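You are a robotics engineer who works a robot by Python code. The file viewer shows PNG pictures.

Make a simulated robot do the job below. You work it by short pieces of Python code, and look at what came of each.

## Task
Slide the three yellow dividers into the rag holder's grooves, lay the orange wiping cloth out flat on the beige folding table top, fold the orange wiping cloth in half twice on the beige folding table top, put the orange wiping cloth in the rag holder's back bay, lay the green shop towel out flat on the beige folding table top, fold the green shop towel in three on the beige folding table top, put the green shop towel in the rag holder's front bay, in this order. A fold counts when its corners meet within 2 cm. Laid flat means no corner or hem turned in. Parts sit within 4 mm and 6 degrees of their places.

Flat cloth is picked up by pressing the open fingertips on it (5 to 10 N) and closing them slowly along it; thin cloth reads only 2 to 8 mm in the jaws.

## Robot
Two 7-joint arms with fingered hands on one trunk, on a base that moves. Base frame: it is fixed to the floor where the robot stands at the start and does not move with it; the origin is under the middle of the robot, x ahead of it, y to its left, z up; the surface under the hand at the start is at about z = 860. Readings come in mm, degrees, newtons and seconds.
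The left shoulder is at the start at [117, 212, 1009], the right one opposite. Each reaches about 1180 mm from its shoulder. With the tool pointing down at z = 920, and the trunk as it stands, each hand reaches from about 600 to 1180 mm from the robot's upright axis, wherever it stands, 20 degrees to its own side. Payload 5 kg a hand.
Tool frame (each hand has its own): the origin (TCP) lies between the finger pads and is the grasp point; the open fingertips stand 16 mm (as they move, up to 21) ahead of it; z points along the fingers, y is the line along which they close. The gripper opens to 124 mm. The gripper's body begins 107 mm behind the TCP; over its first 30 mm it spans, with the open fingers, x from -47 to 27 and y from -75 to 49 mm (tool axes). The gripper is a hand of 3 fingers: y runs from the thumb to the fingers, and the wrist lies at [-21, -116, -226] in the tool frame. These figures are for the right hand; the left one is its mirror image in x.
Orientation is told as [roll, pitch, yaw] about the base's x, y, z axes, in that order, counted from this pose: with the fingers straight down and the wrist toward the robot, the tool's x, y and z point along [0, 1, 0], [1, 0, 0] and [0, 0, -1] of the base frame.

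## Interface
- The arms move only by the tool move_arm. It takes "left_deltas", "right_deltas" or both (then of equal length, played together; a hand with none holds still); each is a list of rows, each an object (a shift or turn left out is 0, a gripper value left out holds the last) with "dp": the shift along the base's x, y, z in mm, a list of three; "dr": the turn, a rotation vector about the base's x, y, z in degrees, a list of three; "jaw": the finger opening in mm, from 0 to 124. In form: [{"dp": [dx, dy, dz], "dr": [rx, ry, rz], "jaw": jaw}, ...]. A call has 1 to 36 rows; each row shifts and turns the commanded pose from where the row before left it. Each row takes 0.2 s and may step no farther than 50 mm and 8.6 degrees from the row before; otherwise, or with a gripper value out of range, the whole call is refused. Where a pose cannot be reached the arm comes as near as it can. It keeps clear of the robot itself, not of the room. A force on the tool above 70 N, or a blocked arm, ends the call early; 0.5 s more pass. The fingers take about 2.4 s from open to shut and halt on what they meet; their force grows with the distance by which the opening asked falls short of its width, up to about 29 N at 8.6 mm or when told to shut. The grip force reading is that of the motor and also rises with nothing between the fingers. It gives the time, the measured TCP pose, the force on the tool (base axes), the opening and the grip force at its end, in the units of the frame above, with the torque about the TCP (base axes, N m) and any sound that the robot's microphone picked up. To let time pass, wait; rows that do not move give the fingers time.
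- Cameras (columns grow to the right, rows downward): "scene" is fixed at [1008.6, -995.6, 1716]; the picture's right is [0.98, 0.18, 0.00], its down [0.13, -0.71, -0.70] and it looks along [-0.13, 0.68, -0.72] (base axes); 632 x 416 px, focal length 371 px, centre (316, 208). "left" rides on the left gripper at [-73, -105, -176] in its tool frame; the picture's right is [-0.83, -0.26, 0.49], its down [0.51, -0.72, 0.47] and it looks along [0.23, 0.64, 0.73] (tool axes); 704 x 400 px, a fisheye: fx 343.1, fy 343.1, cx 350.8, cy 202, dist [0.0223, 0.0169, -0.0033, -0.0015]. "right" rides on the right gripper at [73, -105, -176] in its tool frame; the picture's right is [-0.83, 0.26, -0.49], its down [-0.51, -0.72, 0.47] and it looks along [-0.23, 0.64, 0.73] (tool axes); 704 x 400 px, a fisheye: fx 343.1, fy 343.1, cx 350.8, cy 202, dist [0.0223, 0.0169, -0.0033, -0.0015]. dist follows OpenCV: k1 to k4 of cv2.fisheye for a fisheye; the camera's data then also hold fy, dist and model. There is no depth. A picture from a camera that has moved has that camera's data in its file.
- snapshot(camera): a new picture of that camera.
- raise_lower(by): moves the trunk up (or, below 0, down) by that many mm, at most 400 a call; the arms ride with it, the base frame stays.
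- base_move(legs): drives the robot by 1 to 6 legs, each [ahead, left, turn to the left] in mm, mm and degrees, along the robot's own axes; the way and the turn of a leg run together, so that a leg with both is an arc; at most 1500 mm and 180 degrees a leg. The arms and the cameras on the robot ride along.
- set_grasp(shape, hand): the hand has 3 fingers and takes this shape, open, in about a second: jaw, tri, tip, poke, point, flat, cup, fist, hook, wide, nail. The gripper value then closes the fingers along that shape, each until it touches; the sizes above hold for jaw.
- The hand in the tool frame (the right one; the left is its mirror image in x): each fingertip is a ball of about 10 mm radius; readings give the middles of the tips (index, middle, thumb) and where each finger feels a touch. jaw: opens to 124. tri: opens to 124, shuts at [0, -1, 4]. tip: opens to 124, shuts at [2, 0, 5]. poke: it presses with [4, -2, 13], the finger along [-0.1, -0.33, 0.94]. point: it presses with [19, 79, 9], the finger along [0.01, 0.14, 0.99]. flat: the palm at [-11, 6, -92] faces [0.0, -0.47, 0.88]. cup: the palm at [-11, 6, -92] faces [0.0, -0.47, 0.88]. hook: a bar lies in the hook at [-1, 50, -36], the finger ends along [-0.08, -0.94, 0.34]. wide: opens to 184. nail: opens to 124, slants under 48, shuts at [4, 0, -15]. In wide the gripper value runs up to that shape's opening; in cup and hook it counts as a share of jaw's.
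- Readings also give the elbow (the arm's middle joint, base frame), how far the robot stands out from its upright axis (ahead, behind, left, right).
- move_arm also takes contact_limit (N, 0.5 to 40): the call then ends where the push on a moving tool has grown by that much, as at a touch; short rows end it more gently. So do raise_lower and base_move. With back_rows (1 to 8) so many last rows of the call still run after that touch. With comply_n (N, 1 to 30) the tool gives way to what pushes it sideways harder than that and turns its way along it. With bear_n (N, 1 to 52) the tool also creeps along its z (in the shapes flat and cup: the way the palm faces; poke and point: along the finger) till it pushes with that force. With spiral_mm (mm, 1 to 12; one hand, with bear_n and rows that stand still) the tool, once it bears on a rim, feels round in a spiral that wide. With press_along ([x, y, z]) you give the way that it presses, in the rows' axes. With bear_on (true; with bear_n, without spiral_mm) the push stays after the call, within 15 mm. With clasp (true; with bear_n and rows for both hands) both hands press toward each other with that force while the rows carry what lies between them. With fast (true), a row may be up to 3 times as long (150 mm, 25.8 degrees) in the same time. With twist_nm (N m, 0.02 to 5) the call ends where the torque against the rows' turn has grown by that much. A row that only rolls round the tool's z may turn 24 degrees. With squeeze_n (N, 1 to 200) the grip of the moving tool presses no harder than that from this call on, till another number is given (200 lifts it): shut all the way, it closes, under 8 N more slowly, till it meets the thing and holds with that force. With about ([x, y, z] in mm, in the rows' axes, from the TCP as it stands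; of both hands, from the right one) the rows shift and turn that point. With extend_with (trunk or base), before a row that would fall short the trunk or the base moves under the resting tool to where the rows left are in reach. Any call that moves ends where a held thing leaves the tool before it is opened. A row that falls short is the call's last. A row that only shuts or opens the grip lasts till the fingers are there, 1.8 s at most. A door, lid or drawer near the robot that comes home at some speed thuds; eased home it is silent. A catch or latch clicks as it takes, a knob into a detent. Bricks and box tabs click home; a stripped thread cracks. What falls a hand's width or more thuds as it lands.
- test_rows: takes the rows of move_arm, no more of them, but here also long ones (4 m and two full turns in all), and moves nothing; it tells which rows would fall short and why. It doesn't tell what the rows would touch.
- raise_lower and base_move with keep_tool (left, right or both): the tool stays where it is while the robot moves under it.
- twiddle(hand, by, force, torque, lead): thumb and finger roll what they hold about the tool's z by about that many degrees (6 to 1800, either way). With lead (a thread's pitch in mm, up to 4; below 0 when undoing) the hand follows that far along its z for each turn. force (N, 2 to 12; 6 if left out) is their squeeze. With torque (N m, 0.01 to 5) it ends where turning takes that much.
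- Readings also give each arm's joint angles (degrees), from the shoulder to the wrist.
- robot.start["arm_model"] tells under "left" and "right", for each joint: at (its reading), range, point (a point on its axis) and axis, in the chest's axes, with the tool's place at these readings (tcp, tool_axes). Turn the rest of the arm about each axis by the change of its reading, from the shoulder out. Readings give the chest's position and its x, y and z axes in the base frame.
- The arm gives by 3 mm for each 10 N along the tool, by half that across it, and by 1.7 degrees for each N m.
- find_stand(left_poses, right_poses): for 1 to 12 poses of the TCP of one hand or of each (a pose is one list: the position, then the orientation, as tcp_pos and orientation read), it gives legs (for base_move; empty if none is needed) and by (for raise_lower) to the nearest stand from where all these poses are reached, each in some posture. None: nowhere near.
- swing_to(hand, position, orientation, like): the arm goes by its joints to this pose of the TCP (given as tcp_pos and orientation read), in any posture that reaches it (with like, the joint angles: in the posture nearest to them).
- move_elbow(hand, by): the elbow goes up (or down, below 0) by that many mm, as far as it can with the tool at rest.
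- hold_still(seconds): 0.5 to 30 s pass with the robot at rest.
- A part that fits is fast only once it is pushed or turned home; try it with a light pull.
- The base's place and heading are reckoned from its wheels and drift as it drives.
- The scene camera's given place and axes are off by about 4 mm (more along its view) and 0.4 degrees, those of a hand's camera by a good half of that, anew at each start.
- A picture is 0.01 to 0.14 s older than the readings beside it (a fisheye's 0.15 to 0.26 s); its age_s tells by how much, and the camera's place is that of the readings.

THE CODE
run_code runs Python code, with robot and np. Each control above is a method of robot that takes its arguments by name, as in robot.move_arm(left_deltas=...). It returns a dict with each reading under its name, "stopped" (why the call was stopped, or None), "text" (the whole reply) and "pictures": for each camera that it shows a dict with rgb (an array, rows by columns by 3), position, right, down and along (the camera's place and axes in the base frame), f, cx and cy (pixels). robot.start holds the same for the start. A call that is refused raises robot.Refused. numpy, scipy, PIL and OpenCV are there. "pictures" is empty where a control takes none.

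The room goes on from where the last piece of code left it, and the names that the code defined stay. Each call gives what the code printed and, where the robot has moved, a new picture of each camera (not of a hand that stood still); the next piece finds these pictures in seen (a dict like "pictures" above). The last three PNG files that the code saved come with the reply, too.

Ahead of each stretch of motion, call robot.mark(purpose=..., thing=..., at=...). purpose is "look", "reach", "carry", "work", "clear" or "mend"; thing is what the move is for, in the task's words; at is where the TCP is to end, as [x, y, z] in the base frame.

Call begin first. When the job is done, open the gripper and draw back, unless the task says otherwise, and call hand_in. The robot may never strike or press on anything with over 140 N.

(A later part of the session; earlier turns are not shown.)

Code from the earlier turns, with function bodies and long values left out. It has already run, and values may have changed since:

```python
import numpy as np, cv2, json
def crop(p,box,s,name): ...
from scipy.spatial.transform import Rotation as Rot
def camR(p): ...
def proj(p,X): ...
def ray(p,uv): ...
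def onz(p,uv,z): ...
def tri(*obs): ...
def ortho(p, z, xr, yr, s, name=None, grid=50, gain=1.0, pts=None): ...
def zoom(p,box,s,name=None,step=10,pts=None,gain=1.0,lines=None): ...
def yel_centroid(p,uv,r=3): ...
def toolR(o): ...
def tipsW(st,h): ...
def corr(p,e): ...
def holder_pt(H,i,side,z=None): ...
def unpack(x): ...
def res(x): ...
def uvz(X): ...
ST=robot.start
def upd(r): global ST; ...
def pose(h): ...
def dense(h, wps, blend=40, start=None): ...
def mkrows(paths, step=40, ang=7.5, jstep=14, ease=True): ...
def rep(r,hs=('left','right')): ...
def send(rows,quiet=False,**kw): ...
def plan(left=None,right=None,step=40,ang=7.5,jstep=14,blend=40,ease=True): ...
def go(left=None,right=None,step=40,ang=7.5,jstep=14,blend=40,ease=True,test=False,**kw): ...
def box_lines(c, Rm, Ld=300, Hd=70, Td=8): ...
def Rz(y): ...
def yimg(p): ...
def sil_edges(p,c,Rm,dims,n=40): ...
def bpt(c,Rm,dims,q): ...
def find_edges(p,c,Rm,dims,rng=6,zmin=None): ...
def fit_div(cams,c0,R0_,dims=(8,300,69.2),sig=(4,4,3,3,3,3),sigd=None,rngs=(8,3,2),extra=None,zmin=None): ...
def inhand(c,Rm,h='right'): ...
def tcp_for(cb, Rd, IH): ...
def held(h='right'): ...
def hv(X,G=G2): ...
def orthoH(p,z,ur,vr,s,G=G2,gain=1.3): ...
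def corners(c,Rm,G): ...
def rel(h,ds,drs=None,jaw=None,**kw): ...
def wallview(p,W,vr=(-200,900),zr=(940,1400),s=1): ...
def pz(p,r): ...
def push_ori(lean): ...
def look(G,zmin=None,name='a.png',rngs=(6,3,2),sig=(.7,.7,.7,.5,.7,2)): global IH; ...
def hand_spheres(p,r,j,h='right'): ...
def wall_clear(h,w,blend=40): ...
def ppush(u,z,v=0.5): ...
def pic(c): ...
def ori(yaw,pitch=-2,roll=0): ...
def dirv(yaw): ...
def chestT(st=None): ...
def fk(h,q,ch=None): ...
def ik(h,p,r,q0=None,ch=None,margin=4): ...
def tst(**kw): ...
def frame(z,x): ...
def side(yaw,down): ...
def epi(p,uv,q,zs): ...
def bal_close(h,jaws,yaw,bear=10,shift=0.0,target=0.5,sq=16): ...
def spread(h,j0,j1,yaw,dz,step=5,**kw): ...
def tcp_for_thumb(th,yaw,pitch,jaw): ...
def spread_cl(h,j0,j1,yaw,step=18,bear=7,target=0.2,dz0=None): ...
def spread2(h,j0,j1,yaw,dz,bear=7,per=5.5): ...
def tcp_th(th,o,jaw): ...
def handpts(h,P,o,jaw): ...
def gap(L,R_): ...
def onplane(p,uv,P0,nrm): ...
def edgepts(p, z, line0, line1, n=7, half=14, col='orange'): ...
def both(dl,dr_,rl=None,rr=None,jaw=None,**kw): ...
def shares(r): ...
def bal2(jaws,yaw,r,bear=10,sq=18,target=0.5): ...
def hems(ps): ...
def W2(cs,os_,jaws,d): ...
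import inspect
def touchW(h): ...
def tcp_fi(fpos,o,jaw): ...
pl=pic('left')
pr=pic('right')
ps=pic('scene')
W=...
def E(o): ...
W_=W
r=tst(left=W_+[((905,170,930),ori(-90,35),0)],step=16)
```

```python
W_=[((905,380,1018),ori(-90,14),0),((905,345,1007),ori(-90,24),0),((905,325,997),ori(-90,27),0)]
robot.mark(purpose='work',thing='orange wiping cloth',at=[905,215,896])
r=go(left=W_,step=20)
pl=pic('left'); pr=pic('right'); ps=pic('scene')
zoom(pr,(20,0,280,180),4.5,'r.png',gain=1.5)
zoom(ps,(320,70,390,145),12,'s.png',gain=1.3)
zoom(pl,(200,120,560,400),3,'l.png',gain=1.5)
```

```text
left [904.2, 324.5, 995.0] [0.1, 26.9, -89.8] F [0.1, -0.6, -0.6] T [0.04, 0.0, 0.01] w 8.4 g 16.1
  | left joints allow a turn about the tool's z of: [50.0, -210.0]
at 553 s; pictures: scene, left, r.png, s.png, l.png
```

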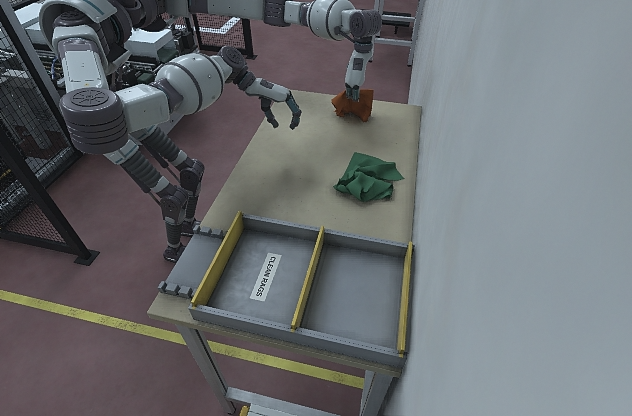

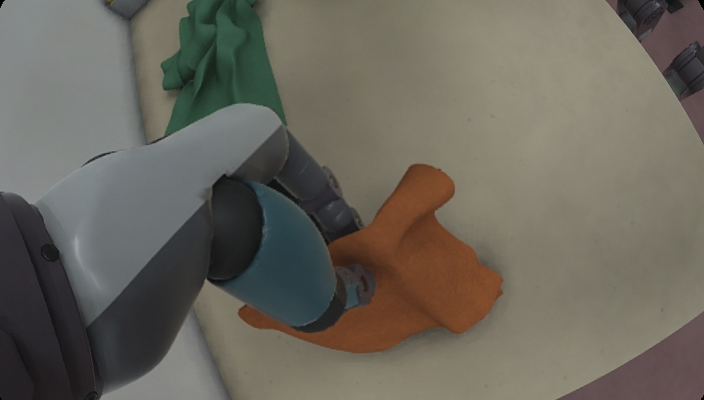

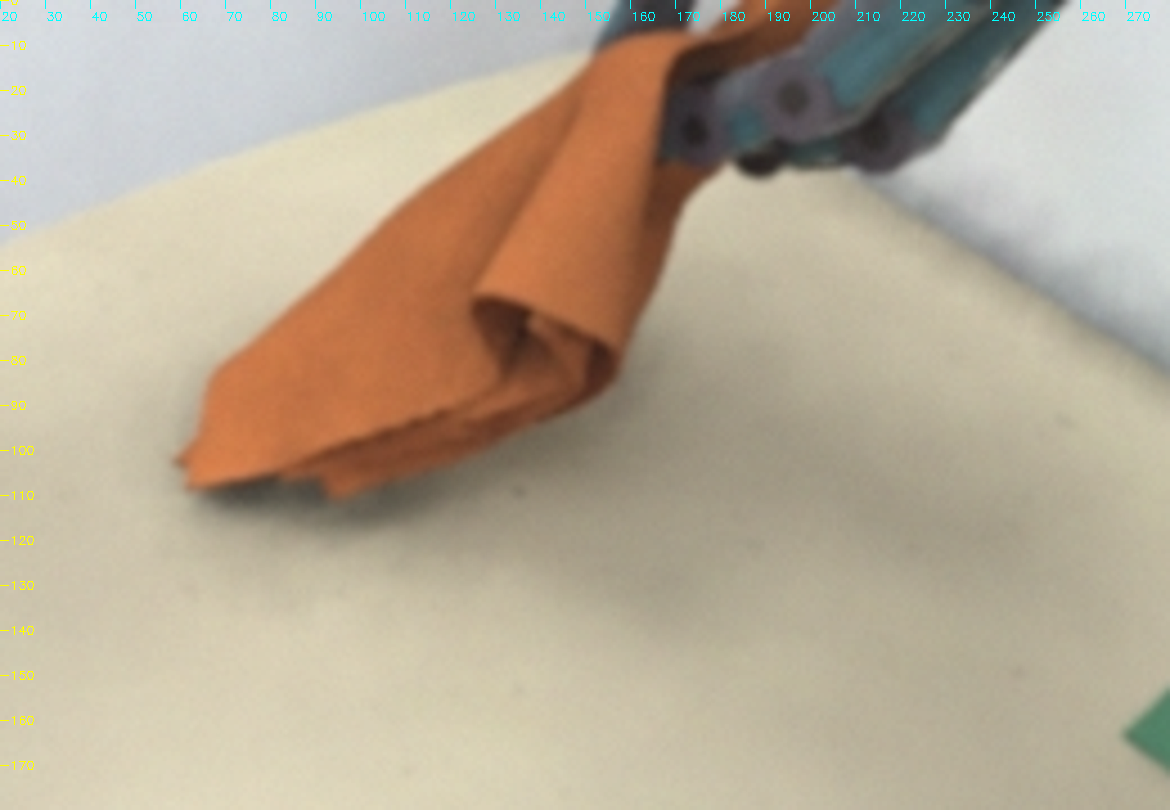

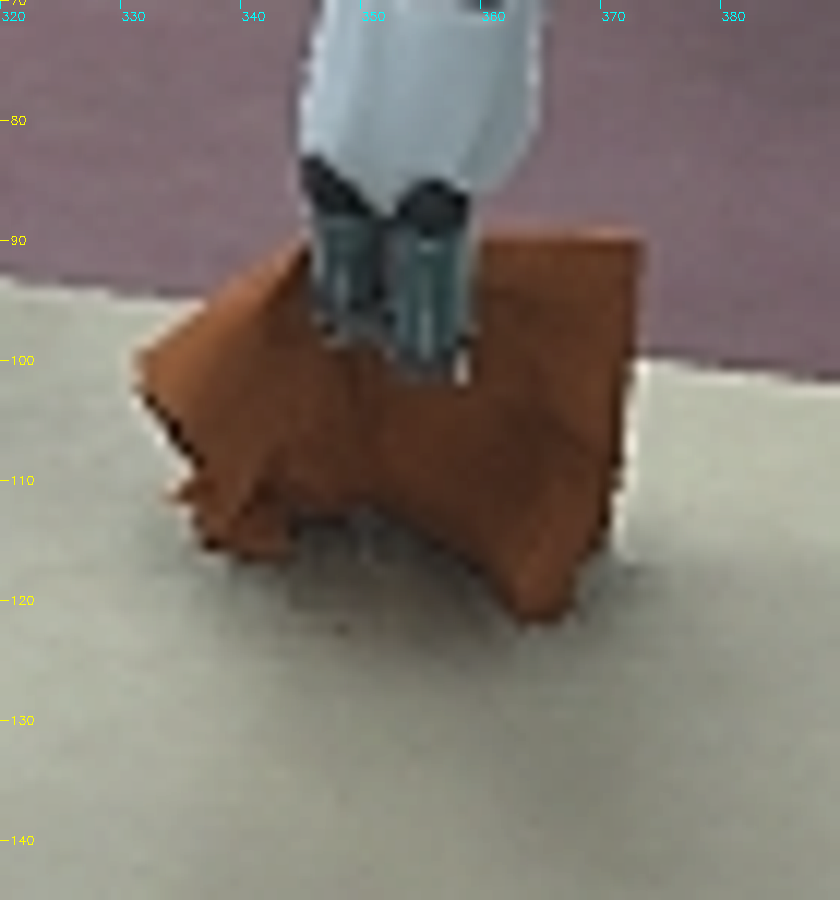

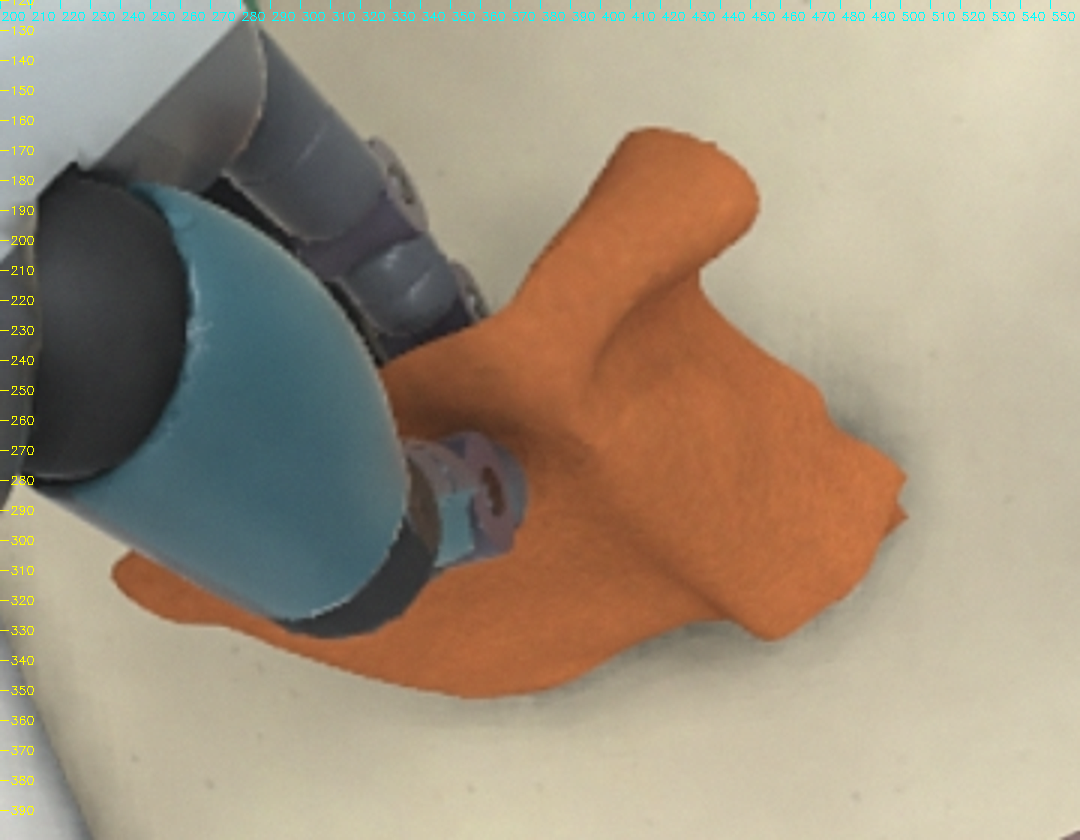

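```python
r=robot.hold_still(seconds=0.5); upd(r)
pl=pic('left'); pr=pic('right'); ps=pic('scene')
for uv in [(365,122),(368,120),(371,113),(351,112),(344,116),(337,116),(334,111)]: print(uv,onz(ps,uv,863))
for uv in [(95,111),(92,106),(61,109),(58,102),(157,80)]: print(uv,onz(pr,uv,863))
for uv in [(502,279),(502,292),(456,333),(360,352)]: print(uv,onz(pl,uv,865))
print(tri((pl,(502,279)),(pr,(61,109))),tri((pl,(502,292)),(pr,(58,102))))
zoom(ps,(325,80,385,130),16,'s.png',gain=2.2)
zoom(pr,(40,0,220,130),6,'r.png',gain=2.0)
```

```text
(365, 122) [959.8 336.9 863. ]
(368, 120) [970.5 354.1 863. ]
(371, 113) [978.1 409.8 863. ]
(351, 112) [894.1 401.4 863. ]
(344, 116) [869.1 365.  863. ]
(337, 116) [840.4 359.4 863. ]
(334, 111) [822.1 395.4 863. ]
(95, 111) [845.  357.5 863. ]
(92, 106) [849.3 367.1 863. ]
(61, 109) [816.2 390.5 863. ]
(58, 102) [822.7 403.3 863. ]
(157, 80) [967.4 346.4 863. ]
(502, 279) [821.8 391.3 865. ]
(502, 292) [827.5 402.3 865. ]
(456, 333) [884.5 417.5 865. ]
(360, 352) [982.3 394.6 865. ]
(array([820.8, 393.4, 858.5]), [1.3, 1.0]) (array([826.3, 404.7, 859.9]), [1.8, 1.3])
at 554 s; pictures: scene, s.png, r.png
```

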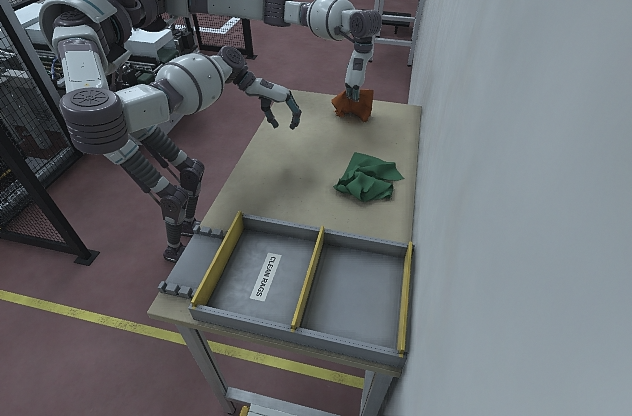

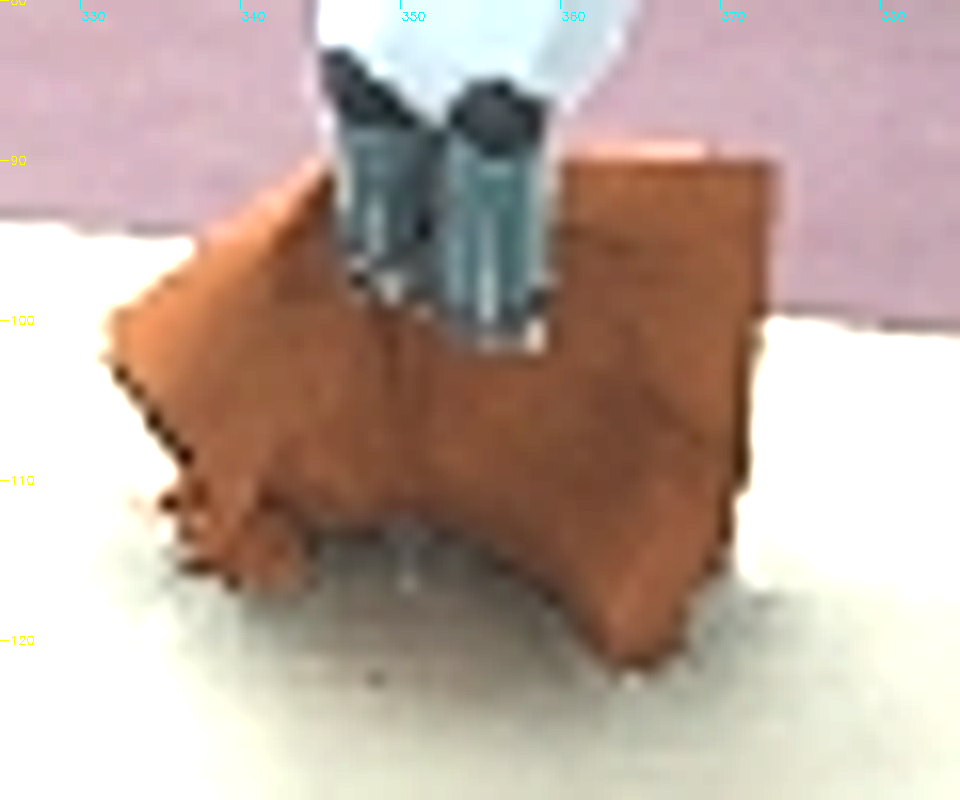

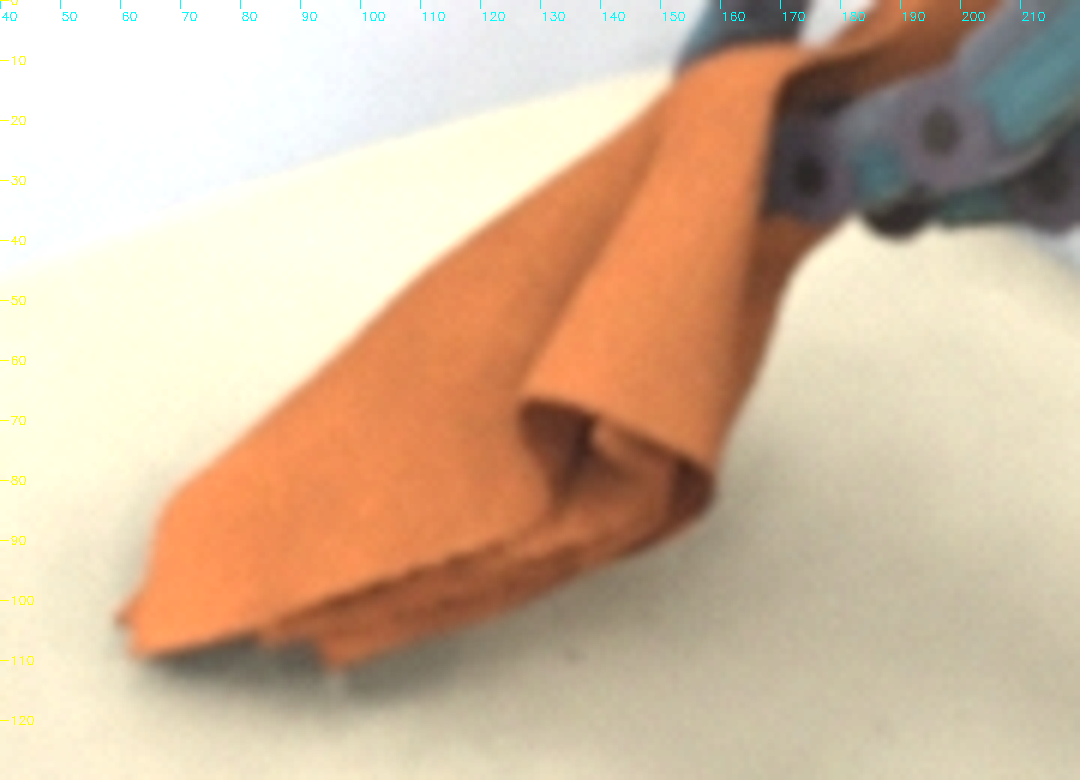

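```python
W_=[((905,345,1035),ori(-90,14),0),((905,395,1054),ori(-90,0),0),((905,425,1055),ori(-90,-4),0)]
robot.mark(purpose='mend',thing='orange wiping cloth',at=[905,425,1055])
r=go(left=W_,step=24)
r=robot.hold_still(seconds=0.6); upd(r)
pl=pic('left'); pr=pic('right'); ps=pic('scene')
zoom(pr,(20,0,220,130),5.5,'r.png',gain=1.7)
zoom(ps,(320,50,390,125),12,'s.png',gain=1.6)
zoom(pl,(200,120,560,400),3,'l.png',gain=1.5)
```

```text
left [904.2, 425.9, 1052.6] [-0.3, -4.2, -90.0] F [-0.3, 0.2, -0.1] T [0.0, -0.01, 0.0] w 8.4 g 15.9
  | left joints allow a turn about the tool's z of: [50.0, -250.0]
at 557 s; pictures: scene, left, r.png, s.png, l.png
```

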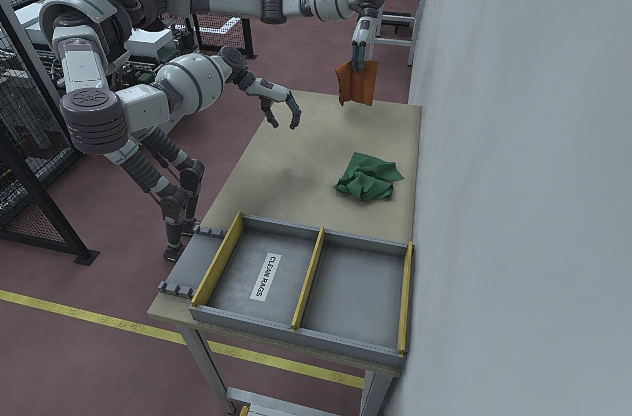

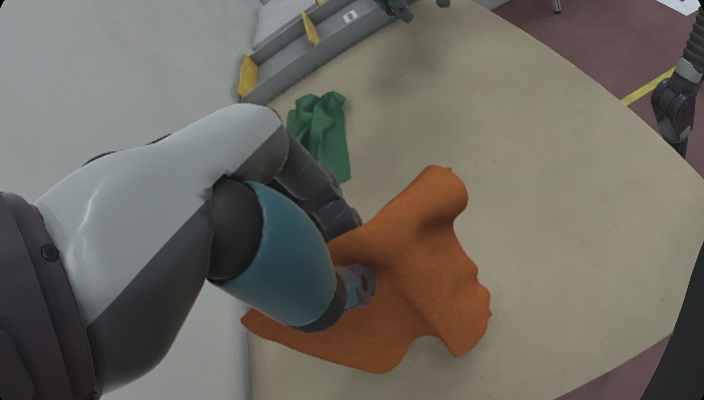

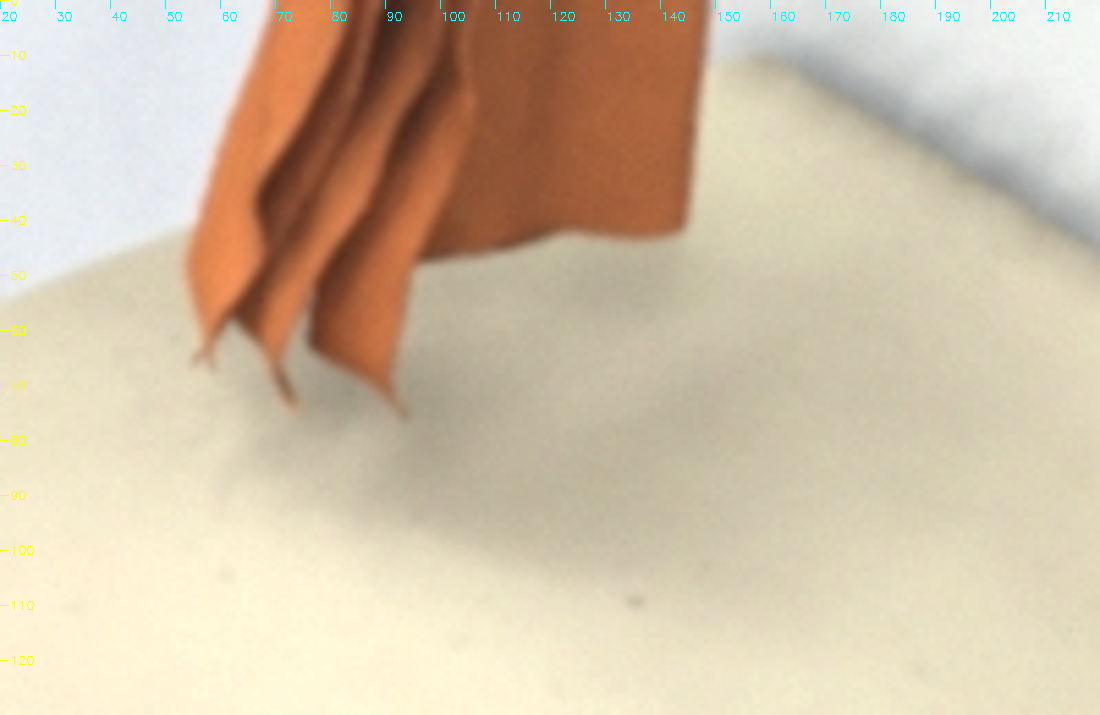

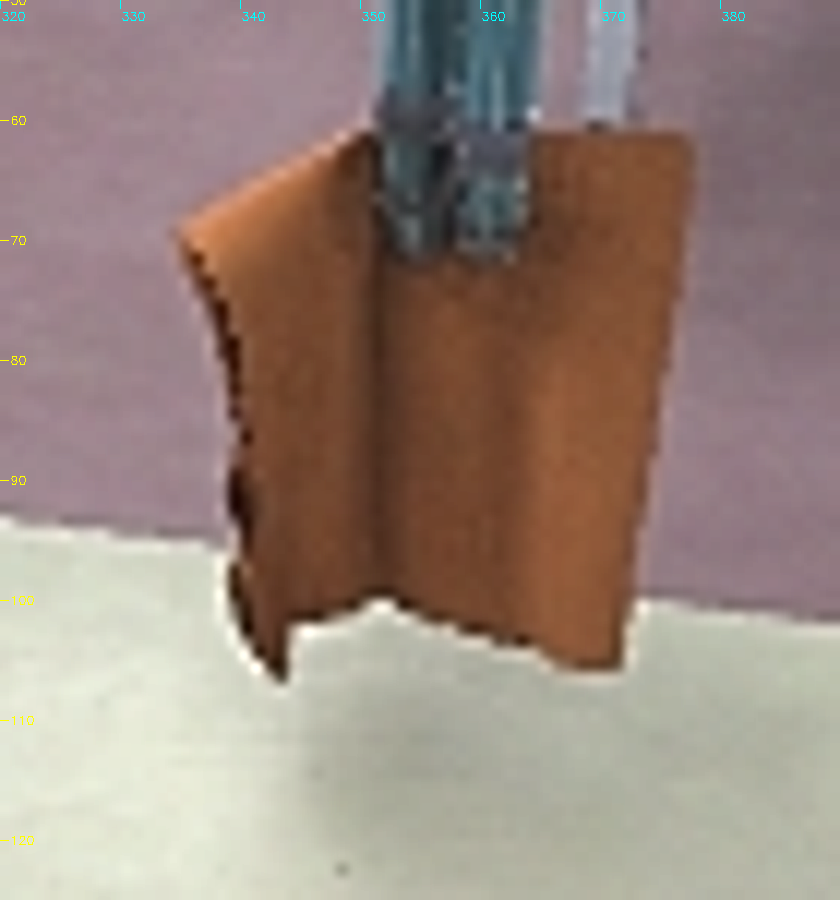

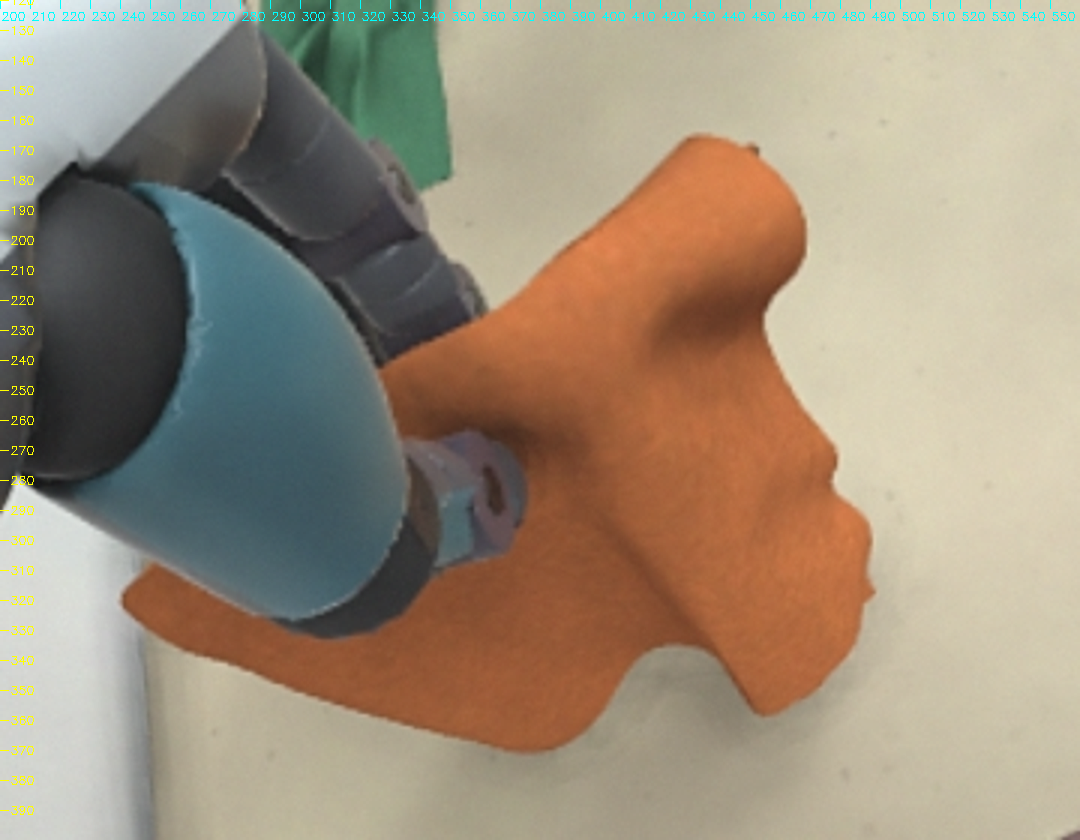

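```python
W1=[((905,560,1055),ori(-90,-4),0),((905,605,1030),ori(-90,-4),0),((905,603,960),ori(-90,-4),0),((905,570,925),ori(-90,-2),0),((905,520,915),ori(-90,3),0),((905,490,910),ori(-90,8),0)]
W2_=[((905,420,902),ori(-90,22),0),((905,350,896),ori(-90,35),0)]
r=tst(left=W1+W2_,step=30)
if 'every row' in r['text']:
    robot.mark(purpose='work',thing='orange wiping cloth',at=[905,350,896])
    r=go(left=W1,step=26)
    print(ST['left_elbow'])
    pl=pic('left'); pr=pic('right'); ps=pic('scene')
    zoom(pr,(0,0,200,130),5.5,'r.png',gain=1.7)
    zoom(ps,(320,60,390,125),12,'s.png',gain=1.6)
    zoom(pl,(200,120,560,400),3,'l.png',gain=1.5)
```

```text
19 rows: every row is in reach
left [904.6, 490.9, 911.7] [-0.1, 8.0, -90.1] F [0.1, 1.1, -0.3] T [0.04, 0.01, 0.0] w 8.4 g 15.8
  | left joints allow a turn about the tool's z of: [60.0, -240.0]
[493.2, 662.4, 1130.1]
at 562 s; pictures: scene, left, r.png, s.png, l.png
```

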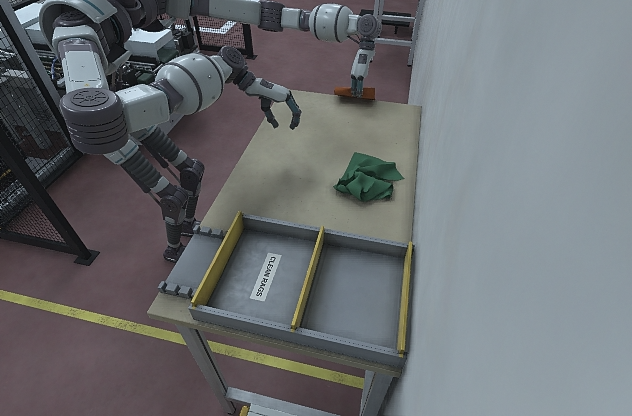

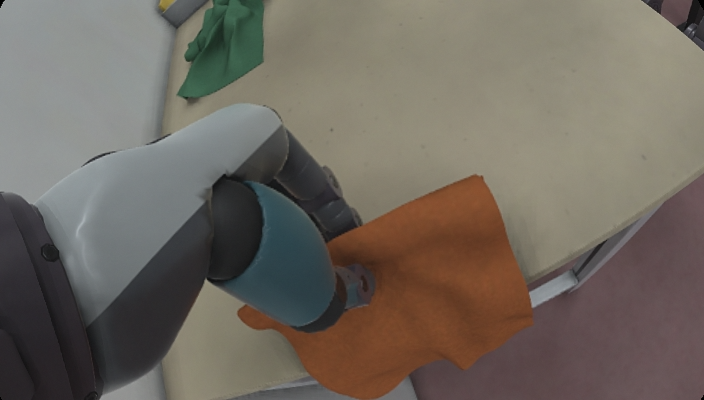

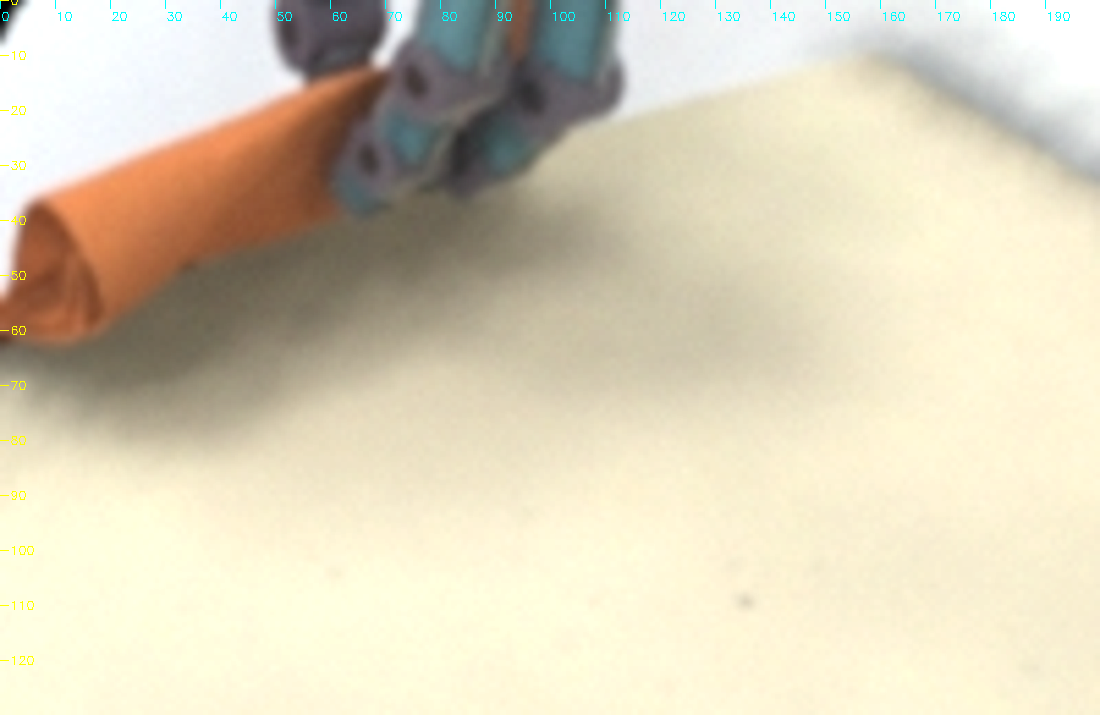

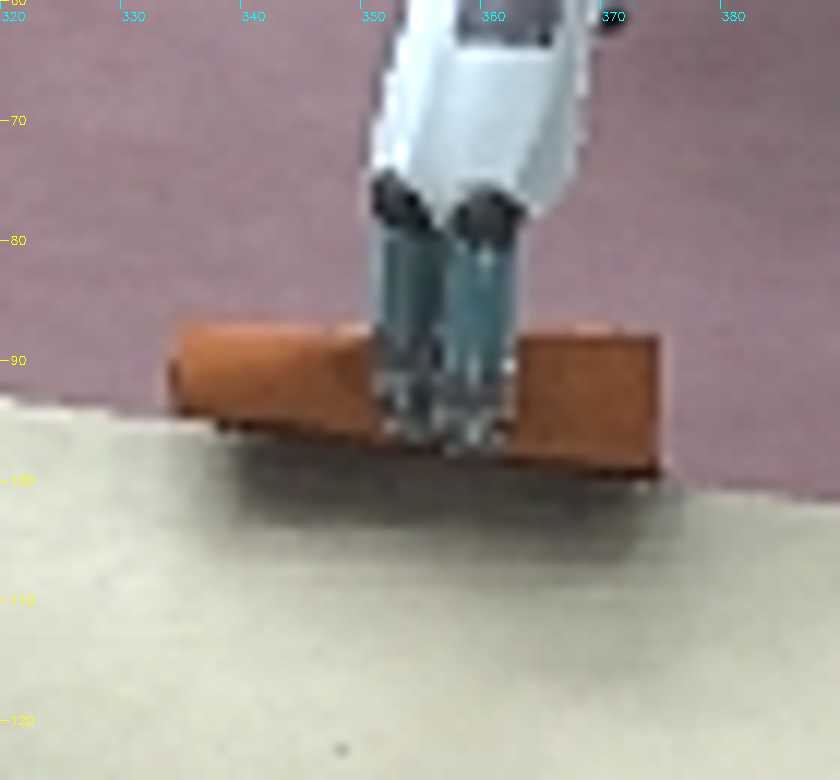

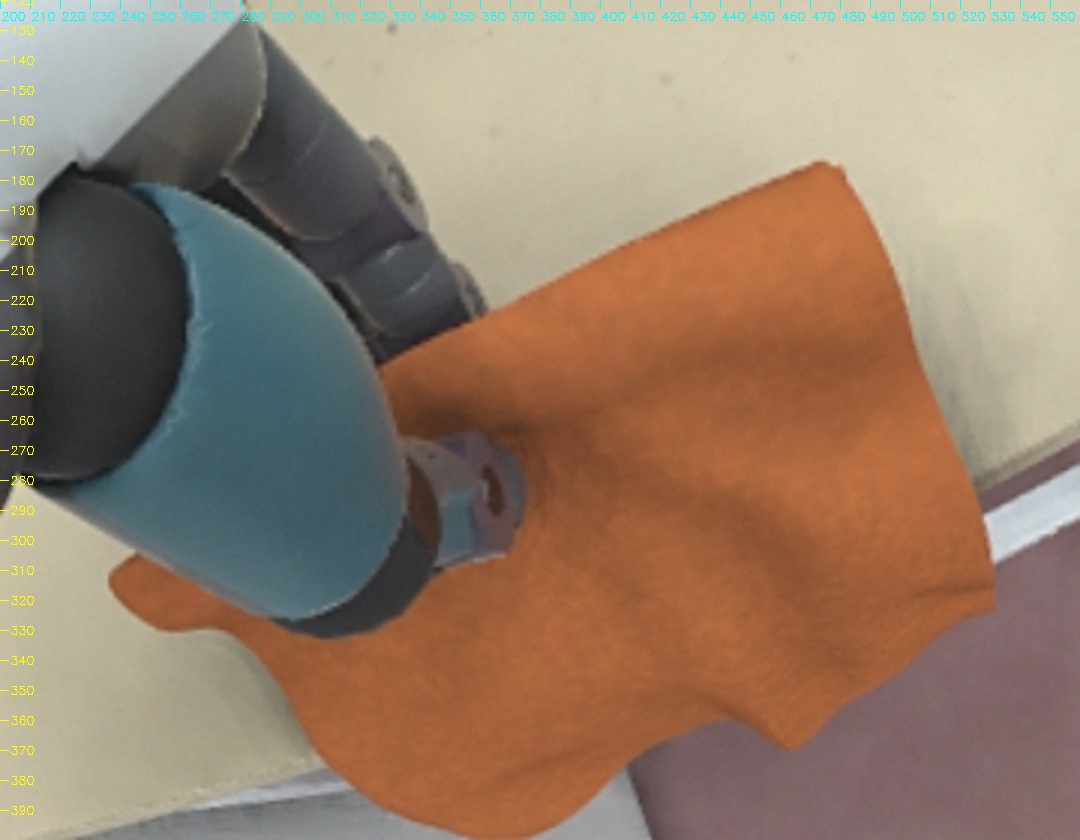

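```python
W2_=[((905,420,902),ori(-90,22),0),((905,335,896),ori(-90,35),0)]
r=go(left=W2_,step=22)
r=robot.hold_still(seconds=0.5); upd(r)
pl=pic('left'); pr=pic('right'); ps=pic('scene')
zoom(pr,(0,10,240,170),5,'r.png',gain=1.7)
zoom(ps,(320,75,390,140),12,'s.png',gain=1.6)
ortho(pl,870,(770,1050),(250,560),3,'l.png',grid=20,gain=1.5)
```

```text
left [905.1, 335.2, 897.6] [0.3, 35.1, -89.9] F [0.0, 0.2, 0.6] T [-0.07, -0.04, 0.03] w 8.3 g 15.2
  | left joints allow a turn about the tool's z of: [40.0, -200.0]
at 565 s; pictures: scene, left, r.png, s.png, l.png
```

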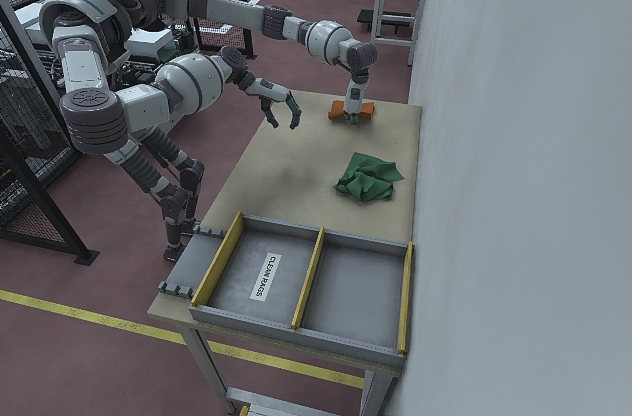

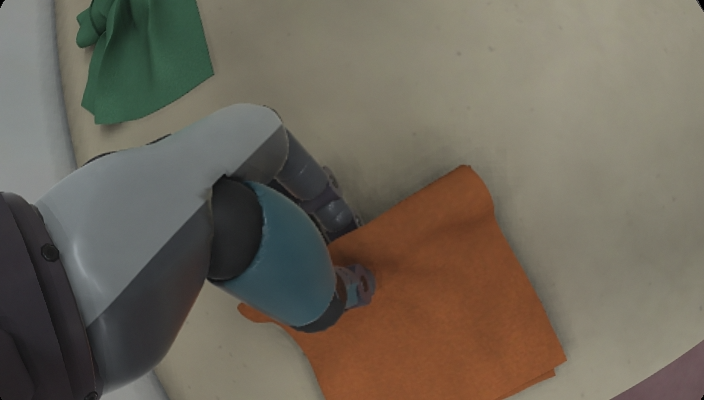

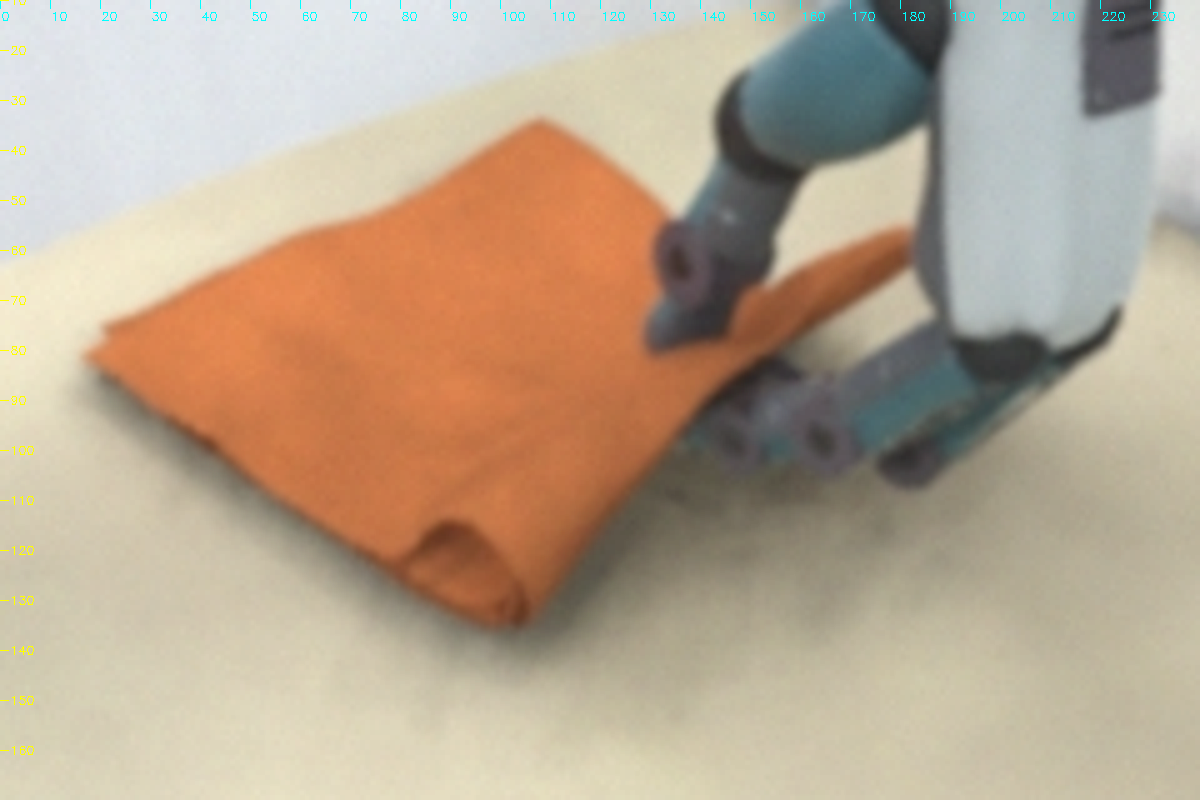

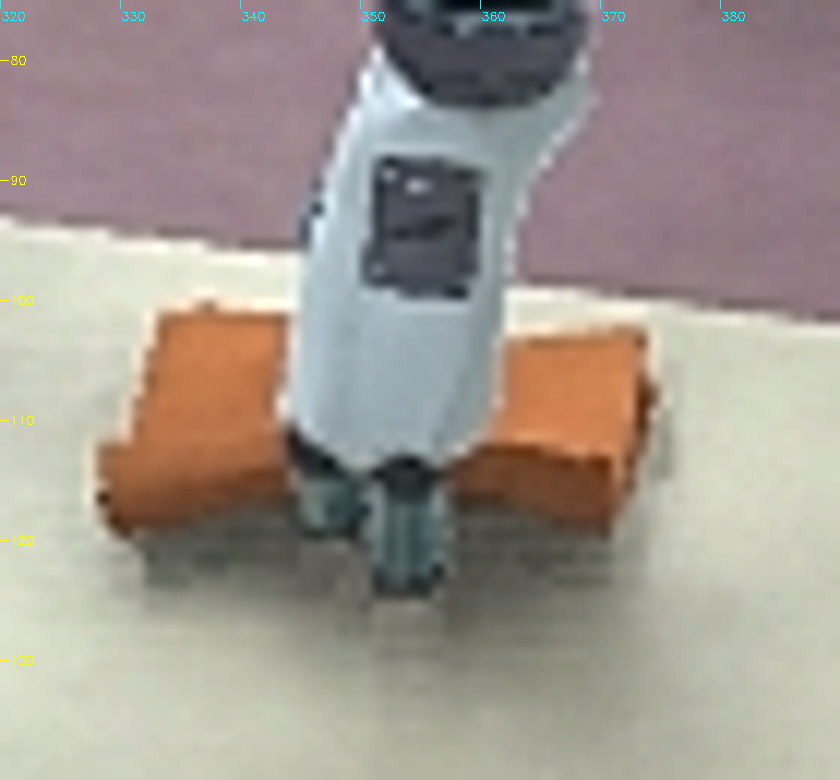

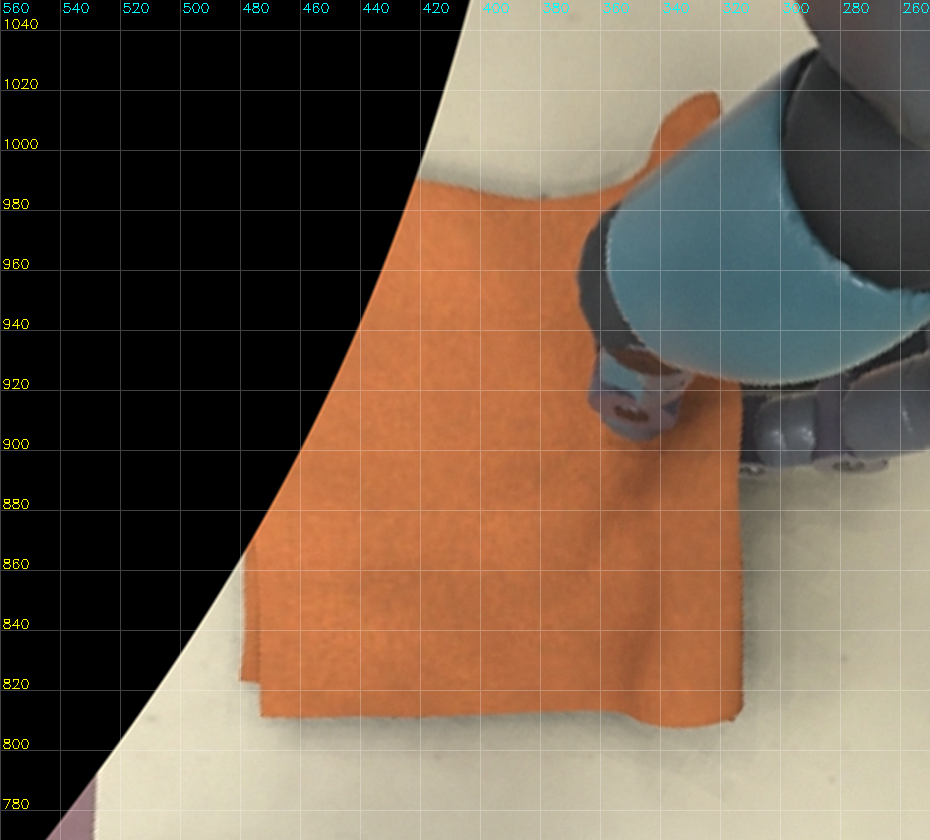

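```python
zoom(pr,(5,60,115,145),10,'r.png',gain=1.9)
zoom(pl,(480,280,590,400),8,'l.png',gain=1.7)
zoom(ps,(358,95,382,125),30,'s.png',gain=1.8)
for uv in [(16,81),(21,76),(42,98),(108,34)]: print(uv,onz(pr,uv,866),onz(pr,uv,875))
print(tri((pr,(108,34)),(ps,(373.5,102.5))), onz(ps,(375,108),864))
print(tri((pr,(16,81)),(pl,(567,359))),tri((pr,(21,76)),(pl,(555,376))))
```

```text
(16, 81) [807.8 473.1 866. ] [800.2 462.4 875. ]
(21, 76) [819.4 477.5 866. ] [811.4 466.6 875. ]
(42, 98) [810.4 420.9 866. ] [802.7 411.8 875. ]
(108, 34) [1001.4  484.8  866. ] [987.9 473.7 875. ]
(array([982.1, 469. , 878.9]), [0.1, 0.0]) [991.7 451.1 864. ]
(array([810. , 476.2, 863.4]), [0.0, 0.0]) (array([823.8, 485. , 861.2]), [0.9, 1.6])
at 565 s; pictures: r.png, l.png, s.png
```

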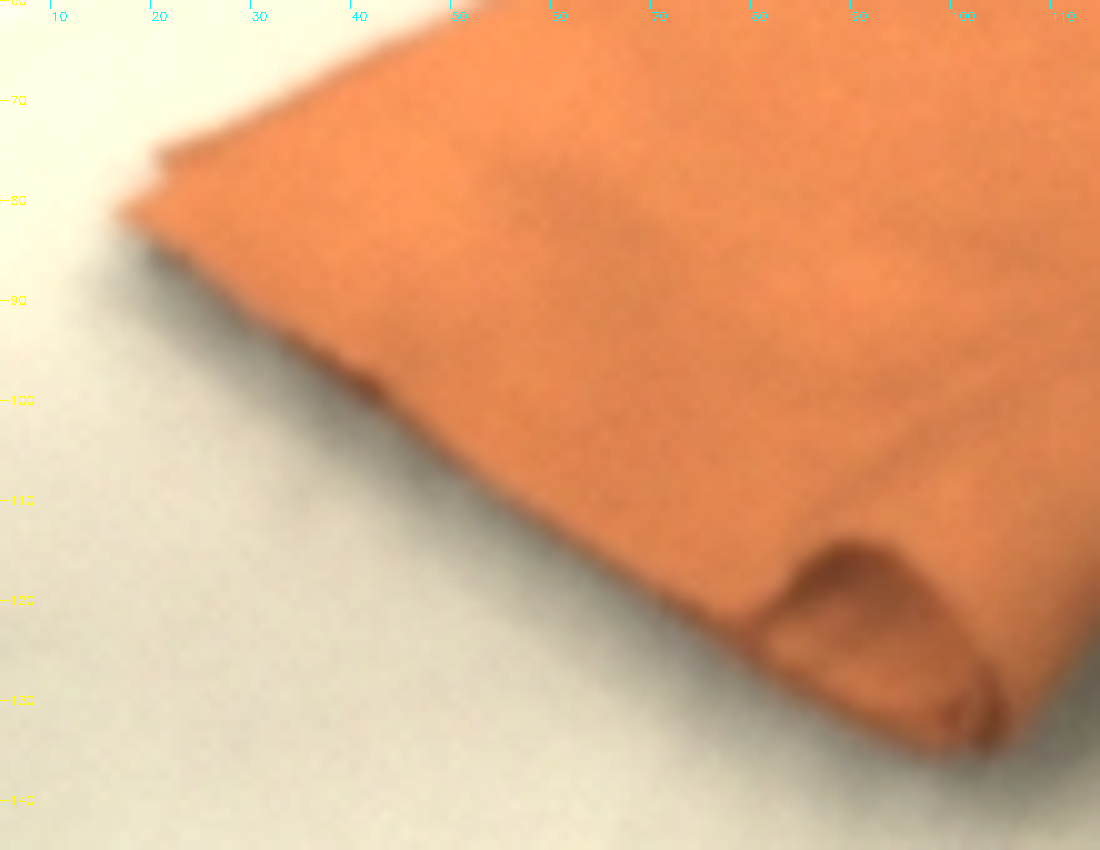

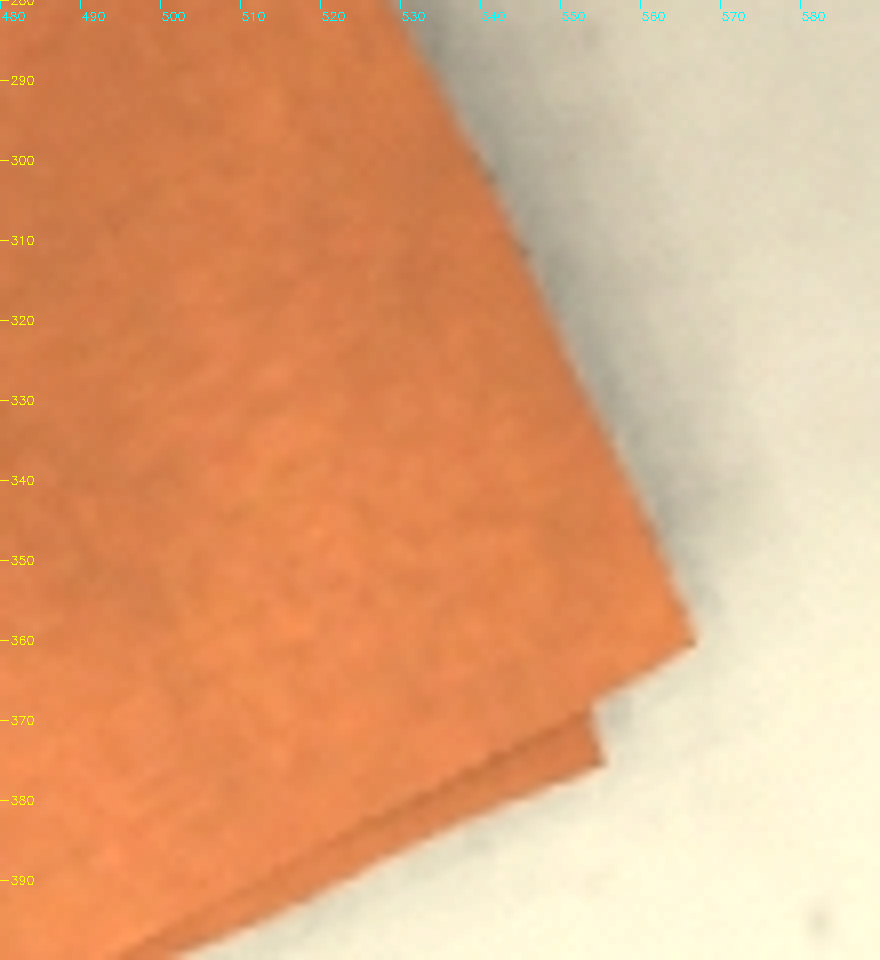

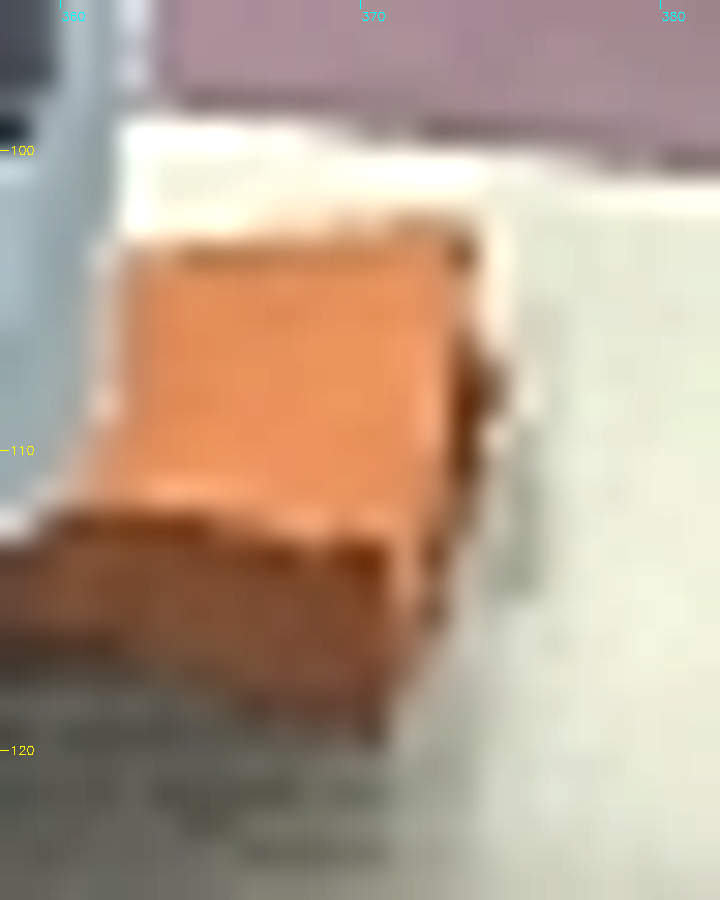

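```python
WR=[((700,220,975),ori(12,-24),44),((715,345,922),ori(22,-36),44)]
r=tst(right=WR)
if 'every row' in r['text']:
    robot.mark(purpose='look',thing='orange wiping cloth',at=[715,345,922])
    r=go(right=WR)
    r=robot.hold_still(seconds=0.5); upd(r)
    print(ST['right_elbow'])
    pr=pic('right')
    c=proj(pr,np.array([815,440,868.])); print(c,pr['position'])
    zoom(pr,(int(c[0])-70,int(c[1])-60,int(c[0])+90,int(c[1])+60),7,'r.png',gain=1.9)
```

```text
10 rows: right hand would fall short: row 6, 7, 8, 9 (row 6: joint 5 at its end (1 is at the shoulder); short by 29.0 mm and 3.0 degrees; another posture of the arm reaches the last pose; with extend_with the robot looks for a place from which the rows are in reach)
at 565 s; pictures: scene
```

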